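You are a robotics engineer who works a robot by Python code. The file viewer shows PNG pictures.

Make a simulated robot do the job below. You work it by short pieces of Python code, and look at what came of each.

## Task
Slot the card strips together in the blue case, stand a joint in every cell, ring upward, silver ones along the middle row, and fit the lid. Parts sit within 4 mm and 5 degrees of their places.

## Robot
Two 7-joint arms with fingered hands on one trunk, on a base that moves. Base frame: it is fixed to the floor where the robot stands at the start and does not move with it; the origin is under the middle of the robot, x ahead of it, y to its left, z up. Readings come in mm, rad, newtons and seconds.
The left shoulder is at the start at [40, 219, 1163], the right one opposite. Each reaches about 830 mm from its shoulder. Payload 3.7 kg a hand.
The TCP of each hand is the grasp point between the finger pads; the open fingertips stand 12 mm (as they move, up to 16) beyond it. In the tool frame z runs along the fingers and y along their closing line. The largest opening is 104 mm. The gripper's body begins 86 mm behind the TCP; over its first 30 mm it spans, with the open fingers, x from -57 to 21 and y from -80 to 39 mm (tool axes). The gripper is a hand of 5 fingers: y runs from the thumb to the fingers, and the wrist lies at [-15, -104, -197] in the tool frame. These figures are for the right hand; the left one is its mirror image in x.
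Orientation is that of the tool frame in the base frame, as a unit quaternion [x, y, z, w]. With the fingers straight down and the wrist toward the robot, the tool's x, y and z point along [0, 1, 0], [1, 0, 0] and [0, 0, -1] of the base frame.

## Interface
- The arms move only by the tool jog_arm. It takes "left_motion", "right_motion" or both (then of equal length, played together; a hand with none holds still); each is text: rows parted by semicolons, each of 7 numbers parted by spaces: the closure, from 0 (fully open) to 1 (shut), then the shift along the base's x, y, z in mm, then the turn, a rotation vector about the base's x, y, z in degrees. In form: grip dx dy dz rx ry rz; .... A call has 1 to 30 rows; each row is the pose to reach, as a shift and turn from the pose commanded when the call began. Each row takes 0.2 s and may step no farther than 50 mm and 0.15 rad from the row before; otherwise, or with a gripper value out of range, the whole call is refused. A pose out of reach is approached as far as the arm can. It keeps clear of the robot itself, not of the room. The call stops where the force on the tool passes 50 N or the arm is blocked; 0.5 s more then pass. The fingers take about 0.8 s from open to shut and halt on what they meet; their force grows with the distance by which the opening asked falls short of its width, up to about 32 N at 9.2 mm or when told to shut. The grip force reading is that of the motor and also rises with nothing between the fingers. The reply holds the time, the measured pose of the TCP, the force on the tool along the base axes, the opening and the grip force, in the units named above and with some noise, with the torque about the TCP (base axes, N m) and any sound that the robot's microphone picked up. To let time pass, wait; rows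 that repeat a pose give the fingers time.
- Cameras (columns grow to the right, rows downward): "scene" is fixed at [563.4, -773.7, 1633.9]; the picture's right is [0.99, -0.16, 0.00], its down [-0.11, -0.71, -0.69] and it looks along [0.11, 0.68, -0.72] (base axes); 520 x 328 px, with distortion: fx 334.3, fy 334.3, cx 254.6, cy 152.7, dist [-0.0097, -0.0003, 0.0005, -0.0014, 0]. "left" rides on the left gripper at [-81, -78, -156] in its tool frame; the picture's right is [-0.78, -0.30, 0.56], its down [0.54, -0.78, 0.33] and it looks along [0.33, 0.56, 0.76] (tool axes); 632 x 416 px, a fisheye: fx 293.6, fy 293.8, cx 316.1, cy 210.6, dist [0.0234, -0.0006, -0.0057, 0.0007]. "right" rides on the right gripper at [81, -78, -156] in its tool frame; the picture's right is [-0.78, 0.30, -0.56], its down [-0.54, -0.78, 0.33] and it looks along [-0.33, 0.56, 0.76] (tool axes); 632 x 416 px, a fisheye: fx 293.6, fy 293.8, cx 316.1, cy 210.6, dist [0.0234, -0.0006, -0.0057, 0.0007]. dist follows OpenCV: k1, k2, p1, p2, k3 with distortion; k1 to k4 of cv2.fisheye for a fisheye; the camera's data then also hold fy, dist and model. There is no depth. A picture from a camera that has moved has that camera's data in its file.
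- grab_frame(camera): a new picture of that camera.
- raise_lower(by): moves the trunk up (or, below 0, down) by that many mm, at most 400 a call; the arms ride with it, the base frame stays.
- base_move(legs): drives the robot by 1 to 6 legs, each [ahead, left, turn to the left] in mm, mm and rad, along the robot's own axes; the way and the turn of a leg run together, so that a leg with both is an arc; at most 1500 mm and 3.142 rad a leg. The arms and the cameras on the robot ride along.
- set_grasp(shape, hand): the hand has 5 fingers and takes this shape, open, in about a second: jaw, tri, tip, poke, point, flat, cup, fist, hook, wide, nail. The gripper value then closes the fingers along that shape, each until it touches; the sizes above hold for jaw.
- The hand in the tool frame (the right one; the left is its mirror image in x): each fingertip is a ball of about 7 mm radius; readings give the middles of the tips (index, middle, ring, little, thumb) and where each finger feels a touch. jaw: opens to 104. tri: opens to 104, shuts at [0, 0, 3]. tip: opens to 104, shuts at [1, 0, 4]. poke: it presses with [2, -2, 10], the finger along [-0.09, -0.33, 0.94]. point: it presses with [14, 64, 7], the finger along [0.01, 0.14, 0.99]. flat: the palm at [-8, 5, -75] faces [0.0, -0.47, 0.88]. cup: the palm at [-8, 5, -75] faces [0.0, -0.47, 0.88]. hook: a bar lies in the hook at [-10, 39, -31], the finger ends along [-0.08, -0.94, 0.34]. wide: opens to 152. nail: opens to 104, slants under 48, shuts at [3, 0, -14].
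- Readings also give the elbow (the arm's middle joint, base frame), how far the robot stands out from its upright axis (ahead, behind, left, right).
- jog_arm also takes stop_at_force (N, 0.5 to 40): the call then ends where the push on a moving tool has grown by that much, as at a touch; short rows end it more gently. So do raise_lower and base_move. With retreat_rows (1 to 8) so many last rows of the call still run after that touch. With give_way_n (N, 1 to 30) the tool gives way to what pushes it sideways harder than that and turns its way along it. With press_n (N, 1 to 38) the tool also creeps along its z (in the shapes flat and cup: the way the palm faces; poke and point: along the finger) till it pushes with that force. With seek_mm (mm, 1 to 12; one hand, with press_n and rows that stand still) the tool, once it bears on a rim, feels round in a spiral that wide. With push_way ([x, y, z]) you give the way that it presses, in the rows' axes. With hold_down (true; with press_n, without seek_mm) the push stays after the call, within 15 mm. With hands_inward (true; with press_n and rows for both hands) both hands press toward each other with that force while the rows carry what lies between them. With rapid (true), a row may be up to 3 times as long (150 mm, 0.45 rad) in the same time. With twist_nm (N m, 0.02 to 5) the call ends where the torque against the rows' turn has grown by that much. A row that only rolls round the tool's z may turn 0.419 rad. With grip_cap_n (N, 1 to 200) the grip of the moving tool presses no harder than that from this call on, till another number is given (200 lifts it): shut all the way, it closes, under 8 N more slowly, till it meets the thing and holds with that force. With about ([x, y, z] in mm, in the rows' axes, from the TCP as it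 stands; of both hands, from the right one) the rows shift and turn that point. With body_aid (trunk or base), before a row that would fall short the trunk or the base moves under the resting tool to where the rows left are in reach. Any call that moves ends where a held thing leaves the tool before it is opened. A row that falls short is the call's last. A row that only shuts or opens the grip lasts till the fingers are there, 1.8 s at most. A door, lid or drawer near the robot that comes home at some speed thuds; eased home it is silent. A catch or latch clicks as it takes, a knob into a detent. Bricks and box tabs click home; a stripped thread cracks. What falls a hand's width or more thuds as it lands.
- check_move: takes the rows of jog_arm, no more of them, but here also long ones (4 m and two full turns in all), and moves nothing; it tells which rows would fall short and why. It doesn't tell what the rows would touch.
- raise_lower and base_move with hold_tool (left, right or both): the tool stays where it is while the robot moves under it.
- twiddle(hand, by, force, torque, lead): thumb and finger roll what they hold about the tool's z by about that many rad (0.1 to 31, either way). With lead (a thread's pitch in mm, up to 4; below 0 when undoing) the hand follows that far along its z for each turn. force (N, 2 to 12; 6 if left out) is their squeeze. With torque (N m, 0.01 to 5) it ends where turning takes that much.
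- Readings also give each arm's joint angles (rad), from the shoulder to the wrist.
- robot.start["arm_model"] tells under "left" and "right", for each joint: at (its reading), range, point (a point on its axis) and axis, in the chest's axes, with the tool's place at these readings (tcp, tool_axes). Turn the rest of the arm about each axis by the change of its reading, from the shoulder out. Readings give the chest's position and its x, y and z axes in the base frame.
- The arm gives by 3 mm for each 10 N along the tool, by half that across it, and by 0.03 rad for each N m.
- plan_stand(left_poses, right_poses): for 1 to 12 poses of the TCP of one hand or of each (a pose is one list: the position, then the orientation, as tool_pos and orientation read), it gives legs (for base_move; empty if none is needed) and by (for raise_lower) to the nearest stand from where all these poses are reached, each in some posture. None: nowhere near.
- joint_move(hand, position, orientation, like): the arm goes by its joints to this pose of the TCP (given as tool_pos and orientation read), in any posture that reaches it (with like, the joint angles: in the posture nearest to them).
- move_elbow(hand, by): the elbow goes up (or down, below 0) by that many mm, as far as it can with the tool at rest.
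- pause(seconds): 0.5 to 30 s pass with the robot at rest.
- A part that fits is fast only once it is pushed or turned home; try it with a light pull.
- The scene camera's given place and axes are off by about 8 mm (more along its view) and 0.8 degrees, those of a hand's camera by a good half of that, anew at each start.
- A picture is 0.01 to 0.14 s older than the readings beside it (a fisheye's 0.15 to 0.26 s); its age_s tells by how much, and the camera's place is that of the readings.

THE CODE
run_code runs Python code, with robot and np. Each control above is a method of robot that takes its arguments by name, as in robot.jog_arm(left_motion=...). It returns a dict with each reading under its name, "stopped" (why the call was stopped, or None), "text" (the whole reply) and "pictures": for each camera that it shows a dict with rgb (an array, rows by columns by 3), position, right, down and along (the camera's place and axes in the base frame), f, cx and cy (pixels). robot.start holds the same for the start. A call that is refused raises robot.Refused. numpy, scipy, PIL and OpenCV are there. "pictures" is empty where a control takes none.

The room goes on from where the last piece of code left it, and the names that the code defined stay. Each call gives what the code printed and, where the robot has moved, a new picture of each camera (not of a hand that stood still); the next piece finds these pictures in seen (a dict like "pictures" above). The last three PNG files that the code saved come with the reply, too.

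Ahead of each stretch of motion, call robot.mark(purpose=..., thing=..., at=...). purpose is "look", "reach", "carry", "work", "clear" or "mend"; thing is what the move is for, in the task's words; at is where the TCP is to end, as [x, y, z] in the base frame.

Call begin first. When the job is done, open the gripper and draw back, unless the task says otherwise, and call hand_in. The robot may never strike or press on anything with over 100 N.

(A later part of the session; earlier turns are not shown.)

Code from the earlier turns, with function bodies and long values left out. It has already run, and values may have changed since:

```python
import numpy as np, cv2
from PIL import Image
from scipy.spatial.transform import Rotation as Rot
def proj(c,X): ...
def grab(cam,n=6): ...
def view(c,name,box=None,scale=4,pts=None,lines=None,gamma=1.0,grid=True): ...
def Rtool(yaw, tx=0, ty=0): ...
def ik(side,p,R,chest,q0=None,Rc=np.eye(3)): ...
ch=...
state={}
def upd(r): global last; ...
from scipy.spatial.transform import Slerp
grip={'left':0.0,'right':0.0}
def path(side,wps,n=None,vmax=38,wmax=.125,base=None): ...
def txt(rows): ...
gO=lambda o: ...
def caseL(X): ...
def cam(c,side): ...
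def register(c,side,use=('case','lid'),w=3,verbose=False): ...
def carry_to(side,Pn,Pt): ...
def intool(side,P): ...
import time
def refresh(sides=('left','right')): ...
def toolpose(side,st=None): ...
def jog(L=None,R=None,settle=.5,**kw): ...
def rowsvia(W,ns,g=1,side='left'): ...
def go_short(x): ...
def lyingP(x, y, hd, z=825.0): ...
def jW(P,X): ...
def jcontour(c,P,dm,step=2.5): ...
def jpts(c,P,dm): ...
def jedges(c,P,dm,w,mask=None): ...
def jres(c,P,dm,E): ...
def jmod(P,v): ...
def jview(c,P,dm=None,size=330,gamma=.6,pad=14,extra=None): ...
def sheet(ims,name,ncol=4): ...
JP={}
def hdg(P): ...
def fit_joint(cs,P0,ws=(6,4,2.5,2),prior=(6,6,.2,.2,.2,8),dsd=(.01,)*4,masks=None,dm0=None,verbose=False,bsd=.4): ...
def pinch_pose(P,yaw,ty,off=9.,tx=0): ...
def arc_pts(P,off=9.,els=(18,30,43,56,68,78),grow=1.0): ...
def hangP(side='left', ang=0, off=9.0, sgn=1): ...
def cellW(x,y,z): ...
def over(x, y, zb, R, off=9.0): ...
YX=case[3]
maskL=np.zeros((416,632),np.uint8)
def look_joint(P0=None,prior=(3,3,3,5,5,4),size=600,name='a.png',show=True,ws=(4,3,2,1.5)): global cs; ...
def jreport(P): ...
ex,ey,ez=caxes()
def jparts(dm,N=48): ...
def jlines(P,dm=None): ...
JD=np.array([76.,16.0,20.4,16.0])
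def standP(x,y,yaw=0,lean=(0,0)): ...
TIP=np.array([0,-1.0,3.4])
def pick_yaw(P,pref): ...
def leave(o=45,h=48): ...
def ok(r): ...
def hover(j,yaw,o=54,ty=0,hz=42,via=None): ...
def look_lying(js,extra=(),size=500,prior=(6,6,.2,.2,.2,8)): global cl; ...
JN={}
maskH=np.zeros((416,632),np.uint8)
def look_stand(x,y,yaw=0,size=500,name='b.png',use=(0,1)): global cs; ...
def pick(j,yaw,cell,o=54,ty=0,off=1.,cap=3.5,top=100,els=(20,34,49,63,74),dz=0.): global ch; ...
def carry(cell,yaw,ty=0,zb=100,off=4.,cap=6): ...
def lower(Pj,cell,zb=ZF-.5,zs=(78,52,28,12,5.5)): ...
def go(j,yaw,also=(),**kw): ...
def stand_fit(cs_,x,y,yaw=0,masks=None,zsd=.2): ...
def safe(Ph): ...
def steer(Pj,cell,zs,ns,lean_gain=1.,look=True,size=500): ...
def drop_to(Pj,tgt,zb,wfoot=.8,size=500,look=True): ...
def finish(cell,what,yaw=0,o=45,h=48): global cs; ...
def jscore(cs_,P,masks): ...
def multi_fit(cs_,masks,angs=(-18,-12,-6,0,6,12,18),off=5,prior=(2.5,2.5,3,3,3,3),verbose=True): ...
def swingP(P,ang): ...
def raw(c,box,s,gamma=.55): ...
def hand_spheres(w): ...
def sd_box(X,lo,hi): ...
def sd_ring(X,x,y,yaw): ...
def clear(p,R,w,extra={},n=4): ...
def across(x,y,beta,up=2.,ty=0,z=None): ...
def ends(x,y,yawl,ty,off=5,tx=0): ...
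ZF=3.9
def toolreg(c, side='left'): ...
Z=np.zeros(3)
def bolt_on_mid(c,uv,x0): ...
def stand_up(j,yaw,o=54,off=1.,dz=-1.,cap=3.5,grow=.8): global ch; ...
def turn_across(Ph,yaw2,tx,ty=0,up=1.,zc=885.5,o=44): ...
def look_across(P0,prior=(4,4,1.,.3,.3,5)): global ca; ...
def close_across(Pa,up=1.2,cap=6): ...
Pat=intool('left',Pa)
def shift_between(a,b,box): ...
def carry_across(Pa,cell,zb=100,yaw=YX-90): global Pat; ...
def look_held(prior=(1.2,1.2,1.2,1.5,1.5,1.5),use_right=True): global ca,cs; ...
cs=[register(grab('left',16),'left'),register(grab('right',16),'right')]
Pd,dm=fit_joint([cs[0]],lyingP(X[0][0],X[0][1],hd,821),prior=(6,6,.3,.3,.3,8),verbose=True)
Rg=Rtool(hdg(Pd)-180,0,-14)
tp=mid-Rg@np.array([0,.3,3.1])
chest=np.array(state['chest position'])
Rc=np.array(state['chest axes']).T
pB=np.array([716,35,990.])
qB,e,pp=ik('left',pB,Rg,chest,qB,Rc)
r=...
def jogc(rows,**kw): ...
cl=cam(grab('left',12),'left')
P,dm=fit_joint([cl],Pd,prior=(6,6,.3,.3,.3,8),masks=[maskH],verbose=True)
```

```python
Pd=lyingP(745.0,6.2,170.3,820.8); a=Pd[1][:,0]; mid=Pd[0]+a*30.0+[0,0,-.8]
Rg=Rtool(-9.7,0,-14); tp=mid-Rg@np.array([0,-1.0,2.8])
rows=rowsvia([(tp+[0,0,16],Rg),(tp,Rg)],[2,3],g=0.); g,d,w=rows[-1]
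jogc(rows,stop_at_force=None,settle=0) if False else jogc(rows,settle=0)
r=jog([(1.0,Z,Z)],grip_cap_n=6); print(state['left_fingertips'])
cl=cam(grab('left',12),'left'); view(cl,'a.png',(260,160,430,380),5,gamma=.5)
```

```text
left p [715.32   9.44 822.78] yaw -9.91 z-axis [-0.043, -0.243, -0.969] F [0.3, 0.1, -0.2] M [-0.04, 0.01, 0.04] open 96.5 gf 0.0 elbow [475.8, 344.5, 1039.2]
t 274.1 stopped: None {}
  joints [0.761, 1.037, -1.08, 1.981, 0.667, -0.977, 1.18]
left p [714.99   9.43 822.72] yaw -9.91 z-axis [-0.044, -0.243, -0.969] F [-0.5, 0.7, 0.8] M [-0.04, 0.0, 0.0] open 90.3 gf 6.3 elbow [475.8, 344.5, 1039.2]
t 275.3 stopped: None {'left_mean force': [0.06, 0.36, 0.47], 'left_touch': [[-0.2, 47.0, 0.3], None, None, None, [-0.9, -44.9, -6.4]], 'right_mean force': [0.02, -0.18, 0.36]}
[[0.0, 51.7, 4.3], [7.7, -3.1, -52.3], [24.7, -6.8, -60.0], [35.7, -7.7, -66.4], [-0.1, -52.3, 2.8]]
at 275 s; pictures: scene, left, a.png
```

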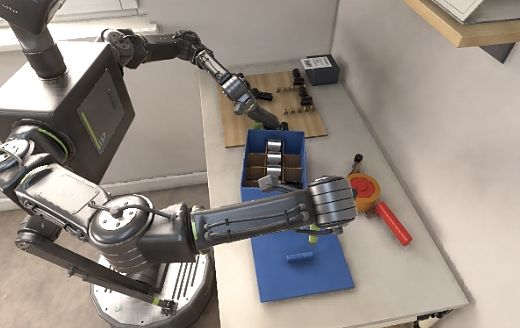

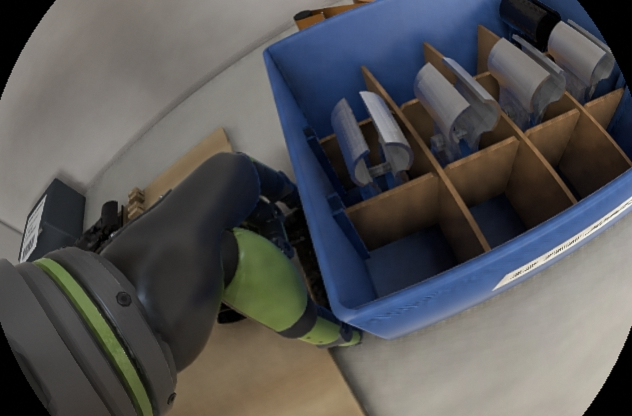

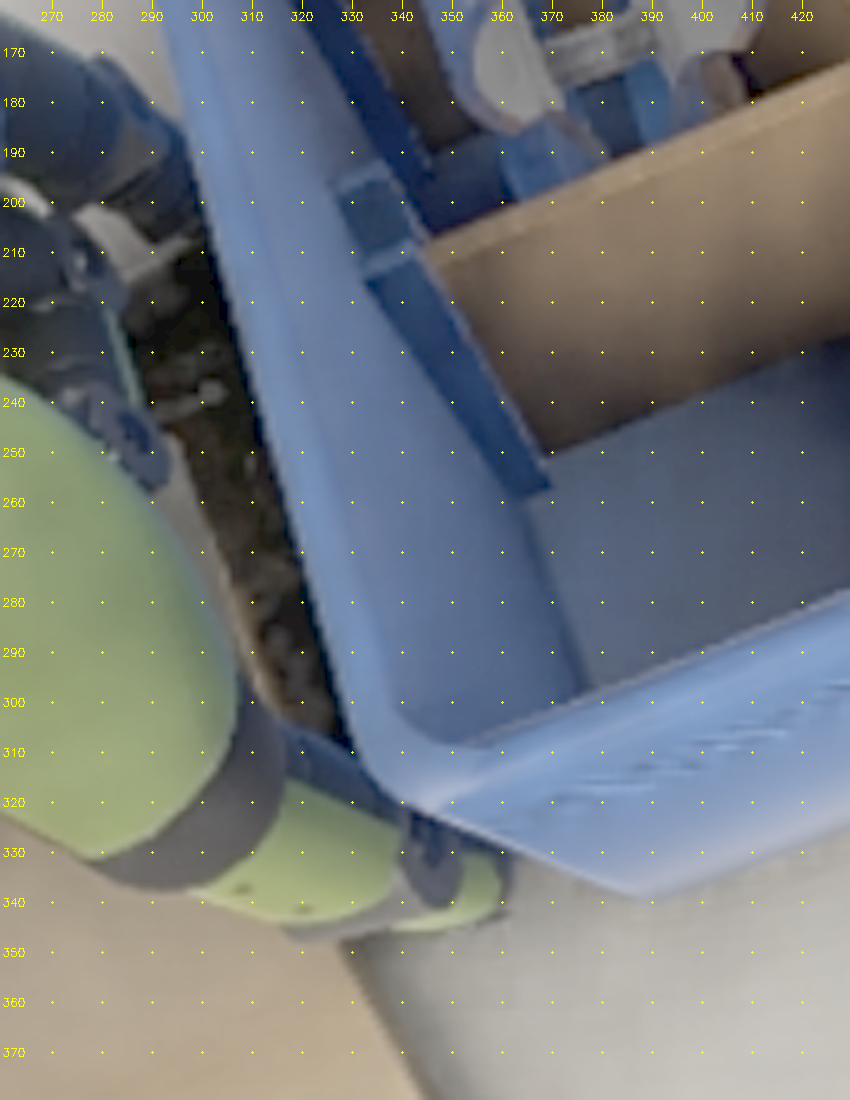

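```python
D=np.array([-20,158,0.])
pts=[[0,2,6],[1,8,24],[0,22,44],[-4,50,52],[-10,85,52],[-16,120,48],[-19,148,34],[-20,158,17],[-20,158,8],[-20,158,5.2]]
r=jogc([(1.0,np.array(q,float),Z) for q in pts],settle=.3)
cl=cam(grab('left',12),'left')
P,dm=fit_joint([cl],lyingP(725,164.2,170.3,826),prior=(6,6,2,3,3,8),masks=[maskH],verbose=True); print(P[0],hdg(P))
Image.fromarray(jview(cl,P,size=700,gamma=.5,pad=30)).save('a.png')
```

```text
left p [695.48 168.59 830.52] yaw -9.94 z-axis [-0.041, -0.244, -0.969] F [-0.2, 0.3, 4.7] M [-0.04, 0.0, 0.01] open 90.0 gf 6.1 elbow [390.8, 420.2, 1131.6]
t 277.6 stopped: None {'left_touch': [[-0.3, 47.1, -0.9], None, None, None, [0.1, -45.8, -5.6]]}
  joints [0.618, 1.508, -1.068, 1.977, 0.998, -0.534, 0.899]
[(54, 0.17)] v [ 1.23  0.08 -1.94  0.89 -0.2   0.99] bloom -0.25
[726.23 164.28 824.06] 171.28664881600344
at 278 s; pictures: scene, left, a.png
```

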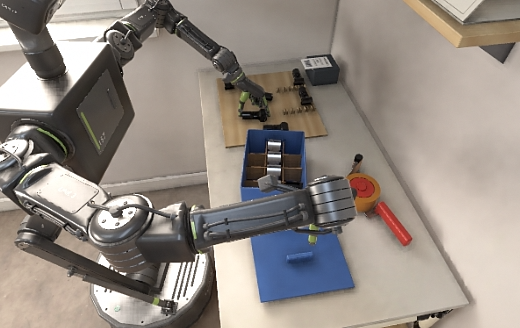

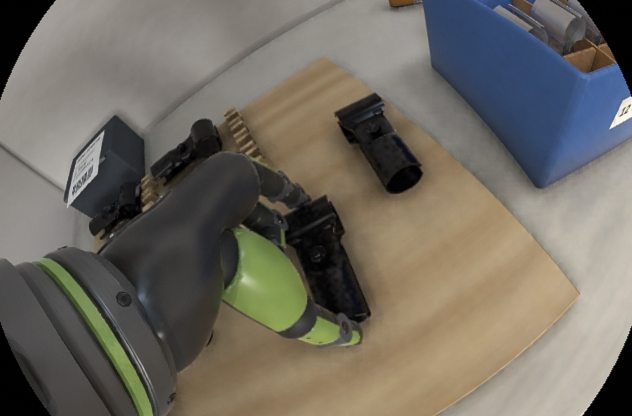

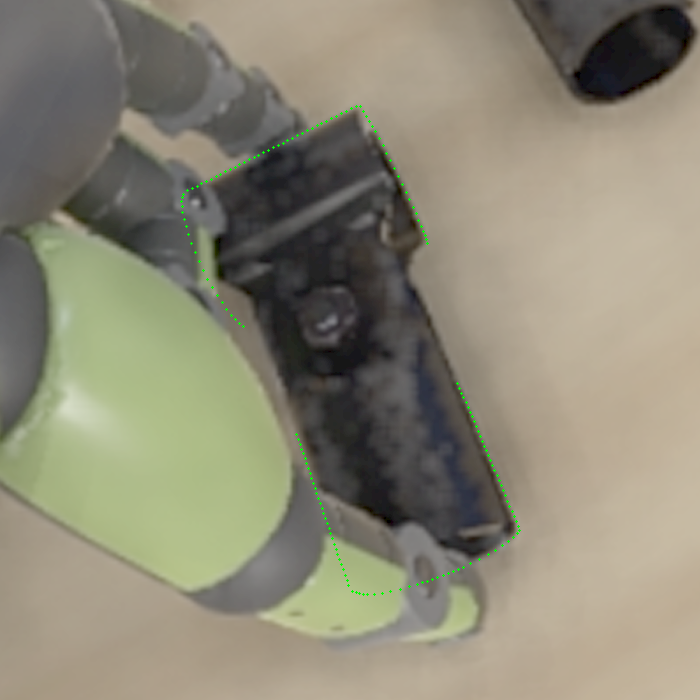

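```python
JP[9]=lyingP(726,164.3,171,826)
W=pinch_pose(JP[9],-99,0,off=5.); p,R=toolpose('left')
robot.mark(purpose='reach',thing='black joint',at=[float(v) for v in W[0]])
grip['left']=0.
rows=[(0.,np.array([0,0,1.]),Z)]+path('left',[(p+[0,0,30],R,0.),(W[0]+[-8,0,42],Rtool(-50,0,-7),gO(75)),(W[0]+[0,0,38],W[1],gO(54))],wmax=.14)
jogc(rows,settle=.3)
look_lying([9],size=600)
```

```text
left p [730.55 162.43 864.24] yaw -98.83 z-axis [0.001, -0.004, -1.0] F [0.9, 0.7, -0.4] M [-0.03, 0.0, -0.03] open 52.5 gf 0.0 elbow [481.8, 357.9, 1077.9]
t 281.1 stopped: None {}
  joints [0.939, 1.119, -0.962, 1.332, 1.95, -1.398, -1.403]
[(100, 0.19)] v [ 1.73 -1.   -0.03 -0.01  0.   -1.39] bloom -0.42
9 [727.7 163.3 826. ] 169.6
at 281 s; pictures: scene, left, a.png
```

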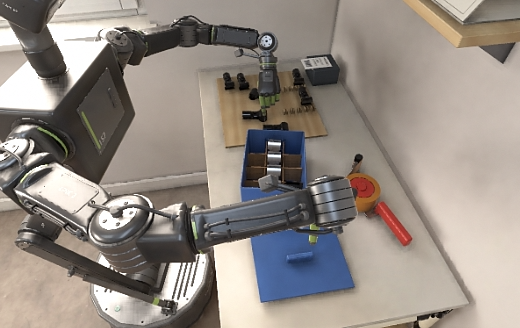

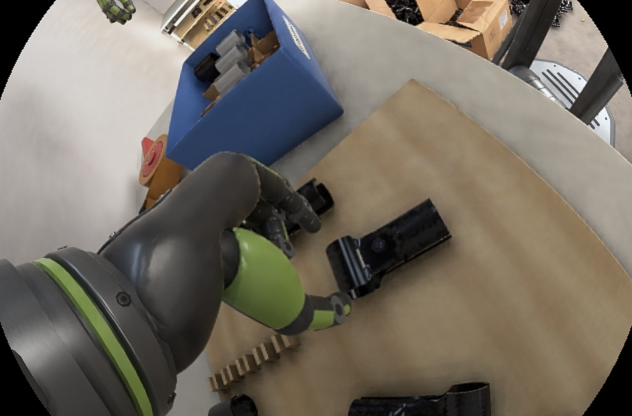

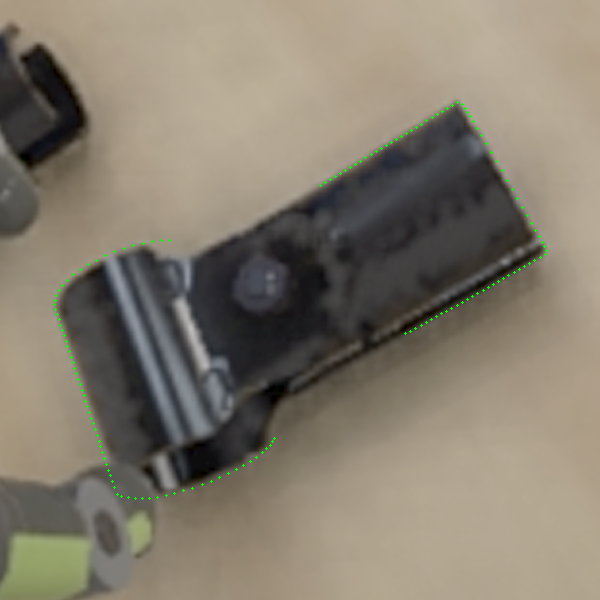

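```python
JP[9]=JN[9]
def stand_up(j,yaw,cell,o=54,off=2.,dz=-1.,cap=3.5,grow=.8,ty=0.,e1=None,ty0=0.):
    P=JP[j]; W=pinch_pose(P,yaw,ty0,off=off); W=(W[0]+[0,0,dz],W[1])
    rows=rowsvia([(W[0]+[0,0,16],W[1]),W],[2,2],g=gO(o)); g,d,w=rows[-1]
    jogc(rows+[(1.0,d,w)],grip_cap_n=cap,settle=0)
    t=state.get('left_touch')
    if not t or t[0] is None or t[4] is None or not 31<state['left_opening']<40.5: raise RuntimeError('grip?')
    L=JD[0]+off; h0=15.8+dz; rad=np.hypot(L,h0); e0=np.arctan2(h0,L); a=P[1][:,0]; A=[]
    fs=(.08,.22,.38,.54,.69,.82,.93,1.)
    for f in fs:
        e=e0+f*np.pi/2; r_=rad+grow*min(1,f*1.5); x=L-r_*np.cos(e)
        if e1 is not None: x=max(0,x-(L-rad*np.cos(np.radians(e1))))
        A.append(a*x+np.array([0,0,r_*np.sin(e)-h0]))
    robot.mark(purpose='carry',thing='black joint',at=[float(v) for v in cellW(cell[0],cell[1],88)])
    yv=W[1][:,1]; rows=[]
    for f,d in zip(fs,A):
        th=(ty-ty0)*min(1,f*1.15); Q=Rot.from_rotvec(yv*np.radians(th)).as_matrix()
        rows.append((1.0,d+W[1]@TIP-Q@W[1]@TIP,yv*th))
    jogc(rows,settle=.5)
    return look_inhand(off+2)
def look_inhand(off=4,angs=(-12,-6,0,6,12)):
    global ch,Pat
    ch=cam(grab('left',12),'left')
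    Ph=multi_fit([ch],[maskL],angs=angs,off=off,prior=(2,2,2,3,3,3))
    p,R=toolpose('left'); b=R[:,1]; hx=np.cross(b,[0,0,-1.]); a=Ph[1][:,0]
    print('pinch in joint frame',(Ph[1].T@(p+R@TIP-Ph[0])).round(1),'lean (swing, along closing)',np.degrees([a@hx,a@b/np.hypot(*b[:2])-a[2]*b[2]]).round(1),'ring',Ph[0].round(1))
    Pat=intool('left',Ph); view(ch,'c.png',(285,215,405,325),7,gamma=.5,lines=jlines(Ph),grid=False); return Ph
Ph=stand_up(9,-100.4,(-55.5,-29.5))
```

```text
left p [730.38 163.   828.13] yaw -100.23 z-axis [-0.002, 0.001, -1.0] F [0.6, -0.5, -0.4] M [0.0, -0.02, -0.02] open 36.4 gf 3.8 elbow [480.7, 349.3, 1063.2]
t 283.6 stopped: None {'left_touch': [[0.5, 19.0, 3.6], None, None, None, [0.2, -20.7, 3.3]]}
  joints [0.887, 1.077, -0.97, 1.276, 1.93, -1.367, -1.478]
left p [636.9  179.47 893.71] yaw -100.20 z-axis [0.001, 0.002, -1.0] F [-0.5, 0.0, 1.4] M [0.02, -0.01, -0.01] open 36.4 gf 3.2 elbow [408.5, 413.0, 1126.3]
t 285.5 stopped: None {'left_touch': [[0.7, 19.0, 4.1], None, None, None, [0.1, -21.4, 3.8]]}
  joints [0.764, 1.44, -0.904, 1.756, 2.082, -1.258, -1.344]
[(-12, np.float64(-9.7), 45), (-6, np.float64(-6.3), 90), (0, np.float64(-0.2), 48), (6, np.float64(3.7), 44), (12, np.float64(12.2), 37)]
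pinch in joint frame [-3.9  0.3  1.4] lean (swing, along closing) [-6.3 -0.6] ring [638.1 180.6 886.2]
at 286 s; pictures: scene, left, c.png
```

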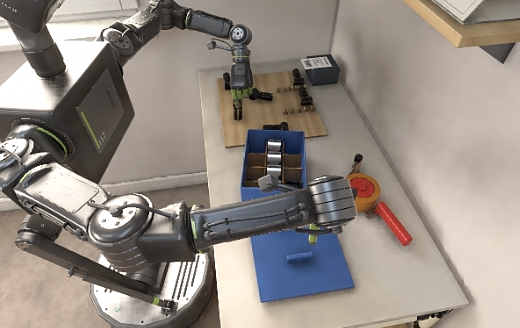

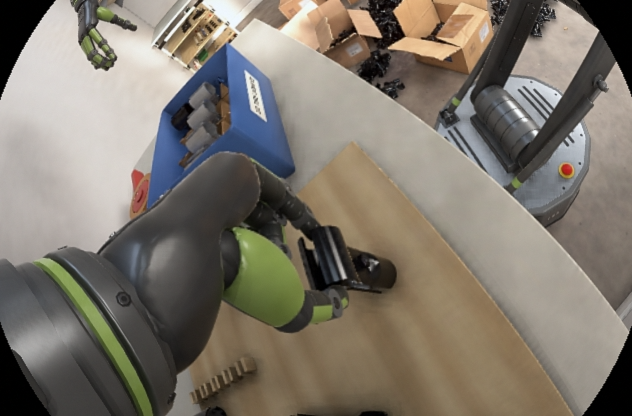

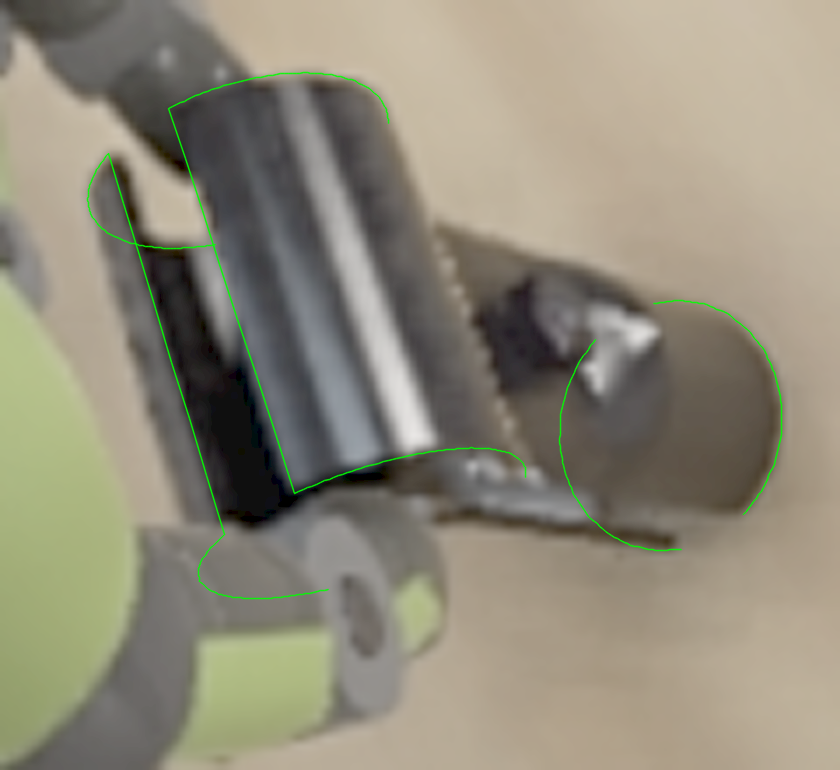

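```python
def target_for(Ph,cell,yawl,zb):
    best=None
    for yw in(yawl,yawl+180):
        S=standP(cell[0],cell[1],yw); S=(S[0]+[0,0,zb-ZF],S[1]); T=carry_to('left',Ph,S)
        e=abs((np.degrees(np.arctan2(T[1][1,1],T[1][0,1]))-(YX+yawl)+180)%360-180)
        if best is None or e<best[0]: best=(e,T,S)
    return best[1],best[2]
def carry_held(Ph,cell,yawl,zb=100):
    p,R=toolpose('left'); (T,Rt),S=target_for(Ph,cell,yawl,zb); zc=T[2]+124-zb
    sl=Slerp([0,1],Rot.from_matrix([R,Rt])); lp=caseL(p).ravel(); lt=caseL(T).ravel()
    f=lambda ly:np.clip((lp[1]-ly)/(lp[1]-lt[1]),0.02,.98)
    t1=f(152); t2=max(f(88),t1+.01); q=lambda t,z:np.array([*(p+(T-p)*t)[:2],z])
    wp=[(p+[0,0,24],R,1),(q(t1*.3,p[2]+(zc-p[2])*.7),sl(t1*.3).as_matrix(),1),(q(t1,zc),sl(min(t1*1.05,.95)).as_matrix(),1),(q(t2,zc),sl(min(.99,t2*1.1)).as_matrix(),1),(T,Rt,1)]
    jogc(path('left',wp,vmax=34,wmax=.115),grip_cap_n=6,settle=.8)
    return look_held()
def look_held(angs=(-6,-3,0,3,6),verbose=True):
    global cs,Pcand
    cs=[register(grab('left',20),'left'),register(grab('right',16),'right')]
    pr,Rr=toolreg(cs[0]); P0=(pr+Rr@Pat[0],Rr@Pat[1]); print('as held:'); jreport(P0); Pcand={}
    piv=pr+Rr@TIP; out=[]
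    for an in angs:
        Q=Rot.from_rotvec(Rr[:,1]*np.radians(an)).as_matrix(); P1=(piv+Q@(P0[0]-piv),Q@P0[1])
        P,dm=fit_joint(cs,P1,ws=(2,1.5),prior=(1,1,1,1.5,1.5,1.5),masks=[maskL,None],bsd=.25); Pcand[an]=P
        out.append((round(jscore(cs,P,[maskL,None])),an,round(float(np.degrees(Rot.from_matrix(P[1]@P0[1].T).as_rotvec()@Rr[:,1])),1)))
    print(out); P=Pcand[max(out)[1]]; print('best:'); jreport(P); show_held(P); return P
def show_held(P):
    a=view(cs[0],'a.png',(285,215,405,325),7,gamma=.5,lines=jlines(P),grid=False)
    b=raw(cs[0],(285,215,405,325),7,.5)
    uv=proj(cs[1],P[0]+P[1][:,0]*35)[0]; bx=[int(uv[0]-38),int(max(0,uv[1]-42))]; bx+=[bx[0]+77,bx[1]+77]
    c=view(cs[1],'b.png',bx,10,gamma=.5,lines=jlines(P),grid=False); d=raw(cs[1],bx,10,.5)
    pad=lambda x:np.pad(x,((0,770-x.shape[0]),(0,840-x.shape[1]),(0,0)))
    im=np.vstack([np.hstack([pad(a),pad(b)]),np.hstack([pad(c),pad(d)])])
    Image.fromarray(cv2.resize(im,None,fx=.8,fy=.8,interpolation=cv2.INTER_AREA)).save('a.png'); import os; os.remove('b.png')
Pj=carry_held(Ph,(-55.8,-29),-90,zb=80)
```

```text
left p [ 649.98 -150.57  970.96] yaw -102.40 z-axis [0.111, -0.032, -0.993] F [3.5, 0.2, 3.7] M [0.04, -0.04, -0.03] open 35.4 gf 5.8 elbow [575.0, 218.4, 1073.2]
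t 288.7 stopped: None {'left_touch': [[0.9, 18.1, 3.4], None, None, None, [2.4, -22.4, 3.5]]}
  joints [1.218, 0.609, -1.058, 1.792, 1.539, -1.288, -0.496]
as held:
ring [-53.1 -32.2 159.5] foot [-52.7 -32.   83.5] foot lean x,y deg [0.3 0.1] ring axis deg -90.1
  pinch in joint frame [-3.7  0.3  1. ]
[(67, -6, -6.2), (52, -3, -3.0), (58, 0, 0.0), (59, 3, 3.0), (58, 6, 6.8)]
best:
ring [-53.2 -32.5 159.3] foot [-61.1 -33.1  83.7] foot lean x,y deg [-5.9 -0.4] ring axis deg -89.9
  pinch in joint frame [-3.8 -0.1  1.3]
at 289 s; pictures: scene, left, a.png
```

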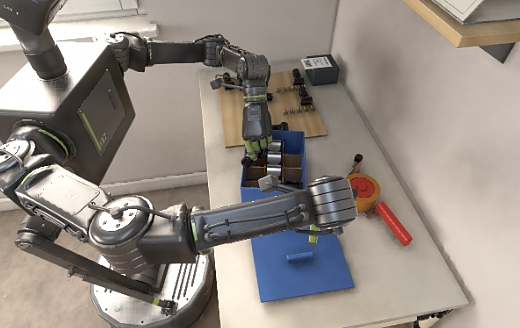

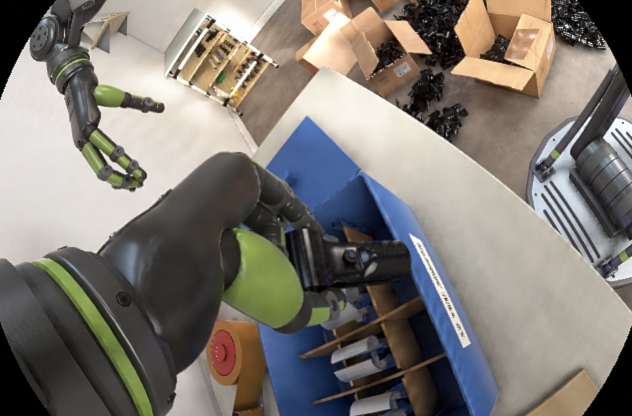

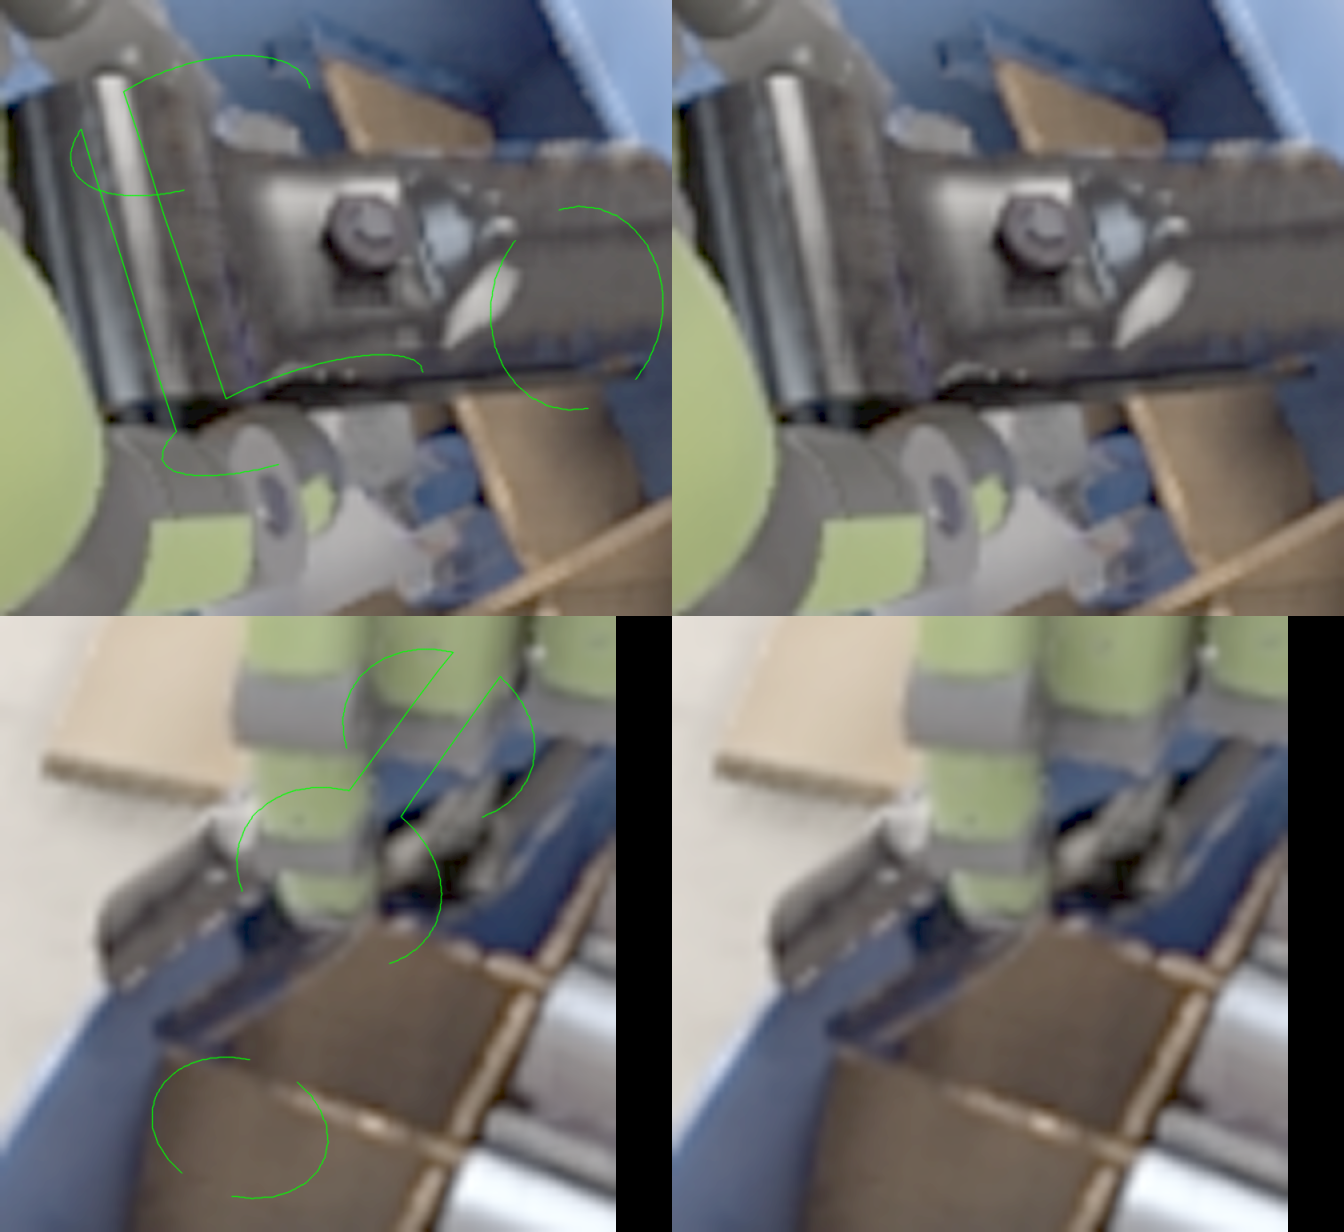

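```python
p,R=toolpose('left'); best=[]
for an in(-30,-37,-44):
  for off in(-6,-12):
    P0=hangP(ang=an,off=off); P,dm=fit_joint(cs,P0,ws=(5,3,2,1.5),prior=(4,4,4,5,5,5),masks=[maskL,None],bsd=.25); best.append((jscore(cs,P,[maskL,None]),an,off,P))
best.sort(key=lambda b:-b[0]); print([(round(b[0]),b[1],b[2]) for b in best]); P=best[0][3]; jreport(P)
view(cs[0],'a.png',(270,205,430,335),7,gamma=.5,lines=jlines(P))
view(cs[1],'b.png',(130,10,220,100),10,gamma=.5,lines=jlines(P))
```

```text
[(97, -30, -12), (96, -30, -6), (83, -37, -6), (83, -44, -6), (82, -44, -12), (79, -37, -12)]
ring [-49.2 -33.9 171.7] foot [-85.3 -32.6 104.8] foot lean x,y deg [-27.2   1. ] ring axis deg -82.4
  pinch in joint frame [ 9.8 -1.3  0.1]
at 289 s; pictures: a.png, b.png
```

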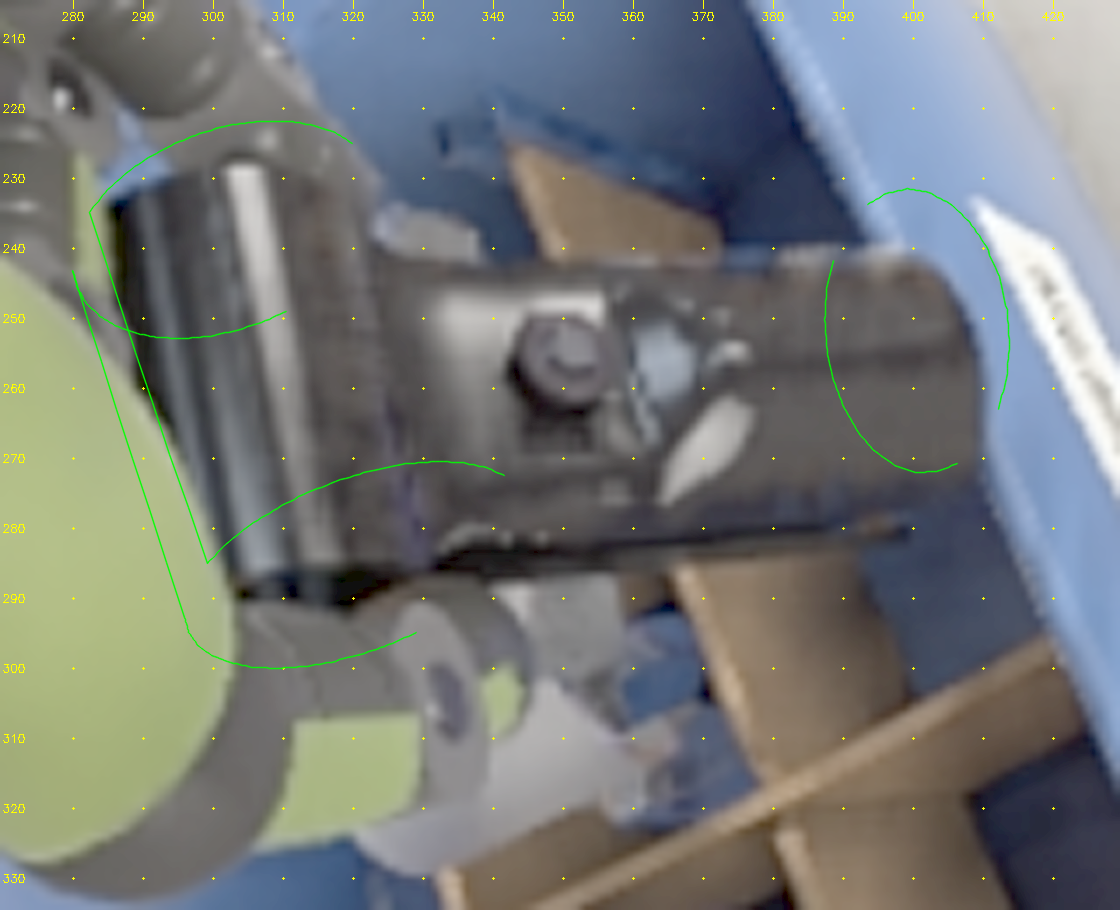

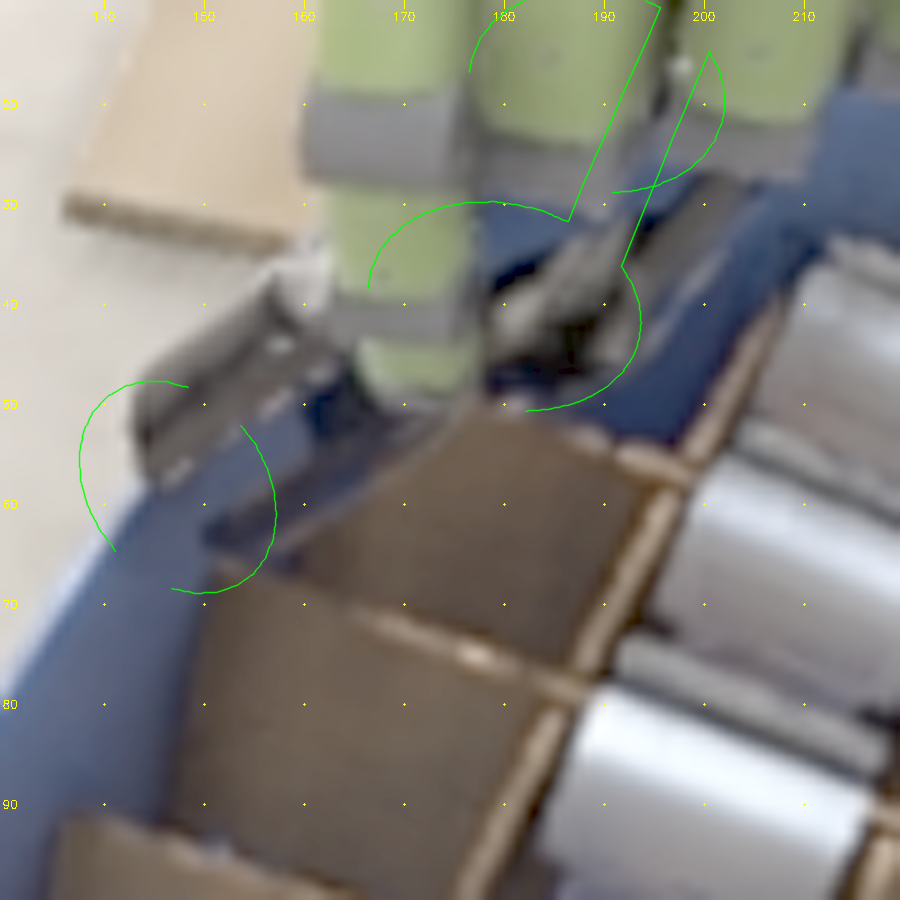

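```python
robot.mark(purpose='mend',thing='black joint',at=[float(v) for v in toolpose('left')[0]+[0,0,20]])
jogc([(1.0,ex*1.5+[0,0,6.],Z),(1.0,ex*3+ey*1+[0,0,13.],Z),(1.0,ex*2+ey*2+[0,0,19.],Z),(1.0,ex*0+ey*3+[0,0,22.],Z)],grip_cap_n=4,settle=1.0)
cs=[register(grab('left',20),'left'),register(grab('right',16),'right')]
best=[]
for an in(-24,-18,-12,-6,0):
  for off in(-4,-9):
    P0=hangP(ang=an,off=off); P,dm=fit_joint(cs,P0,ws=(4,3,2,1.5),prior=(3,3,3,3,3,3),masks=[maskL,None],bsd=.25); best.append((jscore(cs,P,[maskL,None]),an,off,P))
best.sort(key=lambda b:-b[0]); print([(round(b[0]),b[1],b[2]) for b in best]); P=best[0][3]; jreport(P); show_held(P)
```

```text
left p [ 649.23 -144.49  986.8 ] yaw -102.49 z-axis [0.106, -0.03, -0.994] F [-0.9, 0.3, -2.1] M [-0.01, -0.01, -0.03] open 32.5 gf 4.4 elbow [576.2, 222.4, 1077.9]
t 290.0 stopped: None {'left_touch': [[0.2, 18.7, 3.9], None, None, None, [-1.1, -20.2, 3.8]]}
  joints [1.246, 0.618, -1.037, 1.798, 1.573, -1.321, -0.485]
[(138, -24, -9), (118, -18, -9), (111, -18, -4), (99, -12, -4), (97, -24, -4), (81, -12, -9), (69, 0, -4), (59, 0, -9), (57, -6, -4), (54, -6, -9)]
ring [-49.9 -25.7 188.4] foot [-81.8 -24.7 119.4] foot lean x,y deg [-24.1   0.7] ring axis deg -90.6
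  pinch in joint frame [11.1  1.1  1.8]
at 290 s; pictures: scene, left, a.png
```

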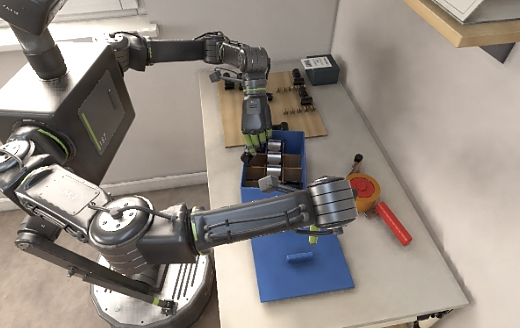

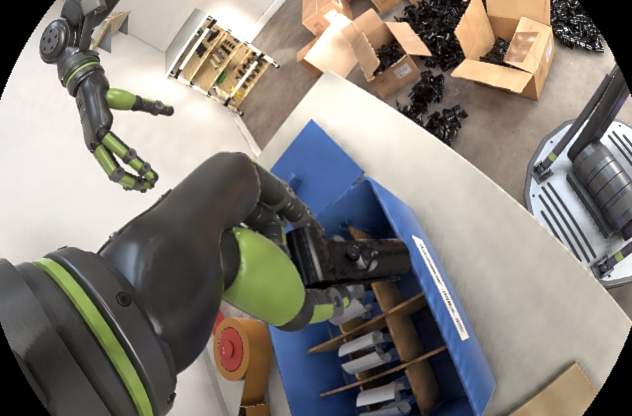

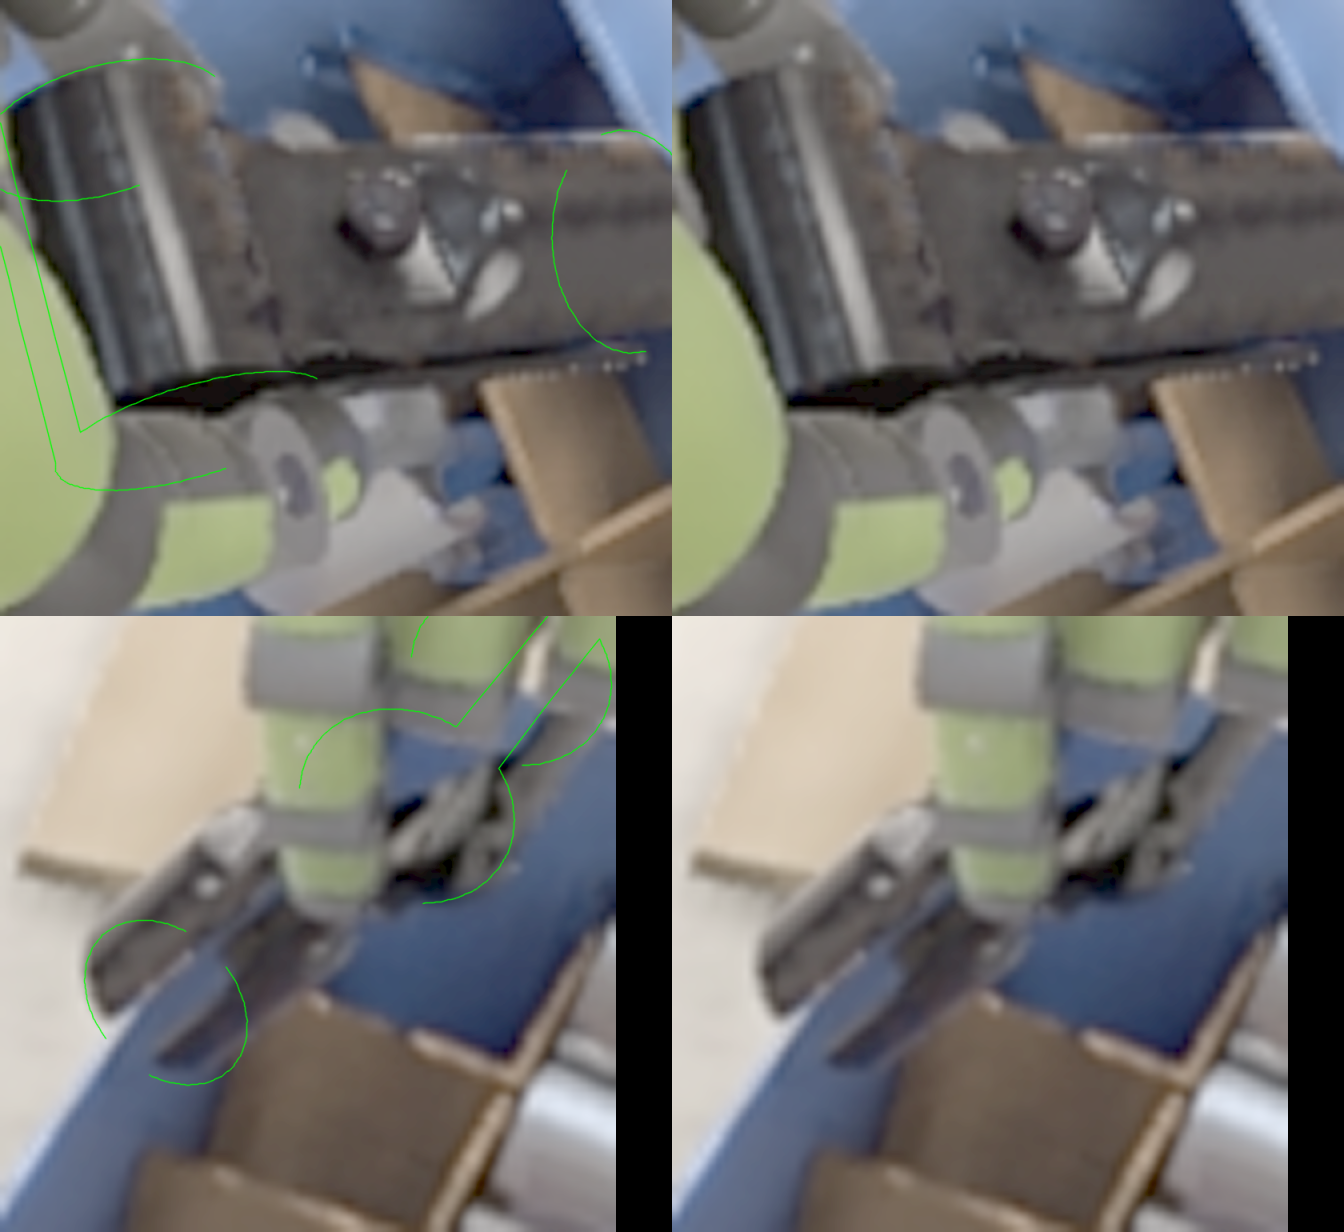

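```python
print(clear(*ends(55.5,29.5,-90,30,off=-9),45,n=5))
pr,Rr=toolreg(cs[0]); Pat=(Rr.T@(P[0]-pr),Rr.T@P[1])
(T,Rt),S=target_for(P,(55.5,29.5),-90,84); p,R=toolpose('left'); print(caseL(T),Rt[:,2])
robot.mark(purpose='carry',thing='black joint',at=[float(v) for v in cellW(55.5,29.5,74)])
sl=Slerp([0,1],Rot.from_matrix([R,Rt])); m=p+(T-p)*.45; m[2]=p[2]-2; m2=T.copy(); m2[2]=T[2]+26
jogc(path('left',[(m,sl(.6).as_matrix(),1),(m2,Rt,1),(T,Rt,1)],vmax=26,wmax=.09),grip_cap_n=6,settle=.8)
Pj=look_held()
```

```text
[(0.6, 'short0', 'index0'), (0.6, 'short54', 'thumb0'), (6.6, 's2', 'index1'), (10.9, 's4', 'thumb1'), (18.6, 'long1', 'index0')]
[[ 51.93  27.41 151.81]] [ 0.5  -0.13 -0.86]
left p [ 767.35 -117.01  958.13] yaw -102.45 z-axis [0.5, -0.128, -0.856] F [0.4, -0.4, -2.2] M [0.01, -0.06, 0.0] open 33.2 gf 5.7 elbow [556.0, 250.5, 1062.8]
t 292.1 stopped: None {'left_touch': [[0.1, 19.0, 4.0], None, None, None, [-0.5, -21.6, 3.0]]}
  joints [1.133, 0.724, -1.026, 1.705, 1.349, -1.012, -0.874]
as held:
ring [ 57.2  28.1 161.4] foot [57.  28.5 85.4] foot lean x,y deg [-0.1  0.3] ring axis deg -90.1
  pinch in joint frame [10.5  1.4  3.1]
[(92, -6, -5.9), (138, -3, -2.5), (133, 0, -1.3), (96, 3, 1.3), (68, 6, 5.3)]
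best:
ring [ 57.7  28.4 161.9] foot [54.1 29.  86. ] foot lean x,y deg [-2.7  0.5] ring axis deg -90.2
  pinch in joint frame [11.2  1.8  3.1]
at 292 s; pictures: scene, left, a.png
```

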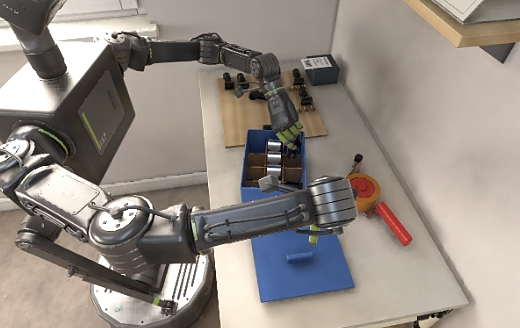

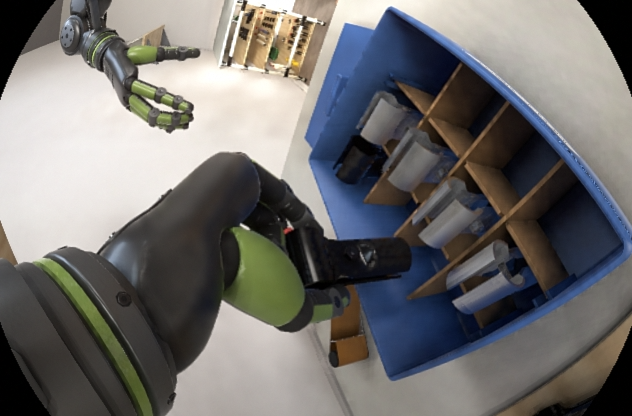

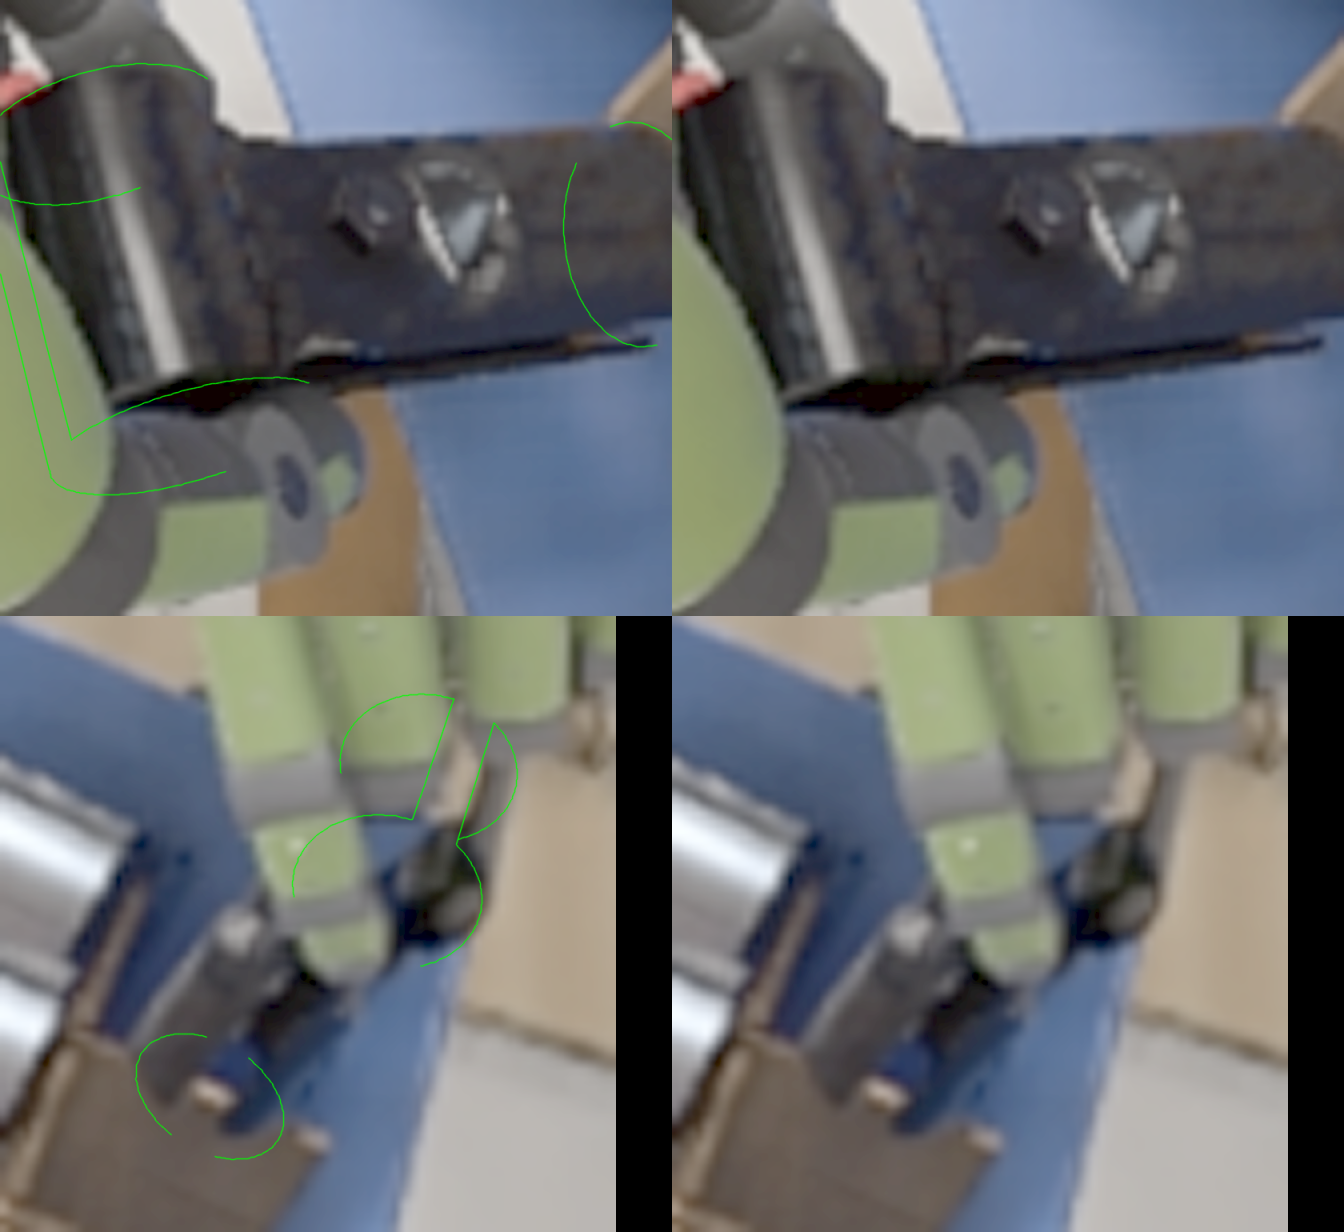

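```python
def corners(P): return jW(P,np.array([[JD[0],b*15.,n*5.6] for b in(-1,1) for n in(-1,1)]))
view(cs[0],'a.png',(350,225,425,295),12,gamma=.5,pts=corners(Pj),lines=jlines(Pj))
uv=proj(cs[1],corners(Pj)); print(uv,proj(cs[0],corners(Pj))); u0,v0=uv.mean(0)
view(cs[1],'b.png',(u0-22,v0-45,u0+45,v0+18),14,gamma=.5,pts=corners(Pj),lines=jlines(Pj))
```

```text
[[250.    73.11]
 [243.86  69.97]
 [245.9   85.22]
 [239.46  82.01]] [[401.07 276.35]
 [409.09 269.49]
 [387.09 244.36]
 [394.14 236.79]]
at 292 s; pictures: a.png, b.png
```

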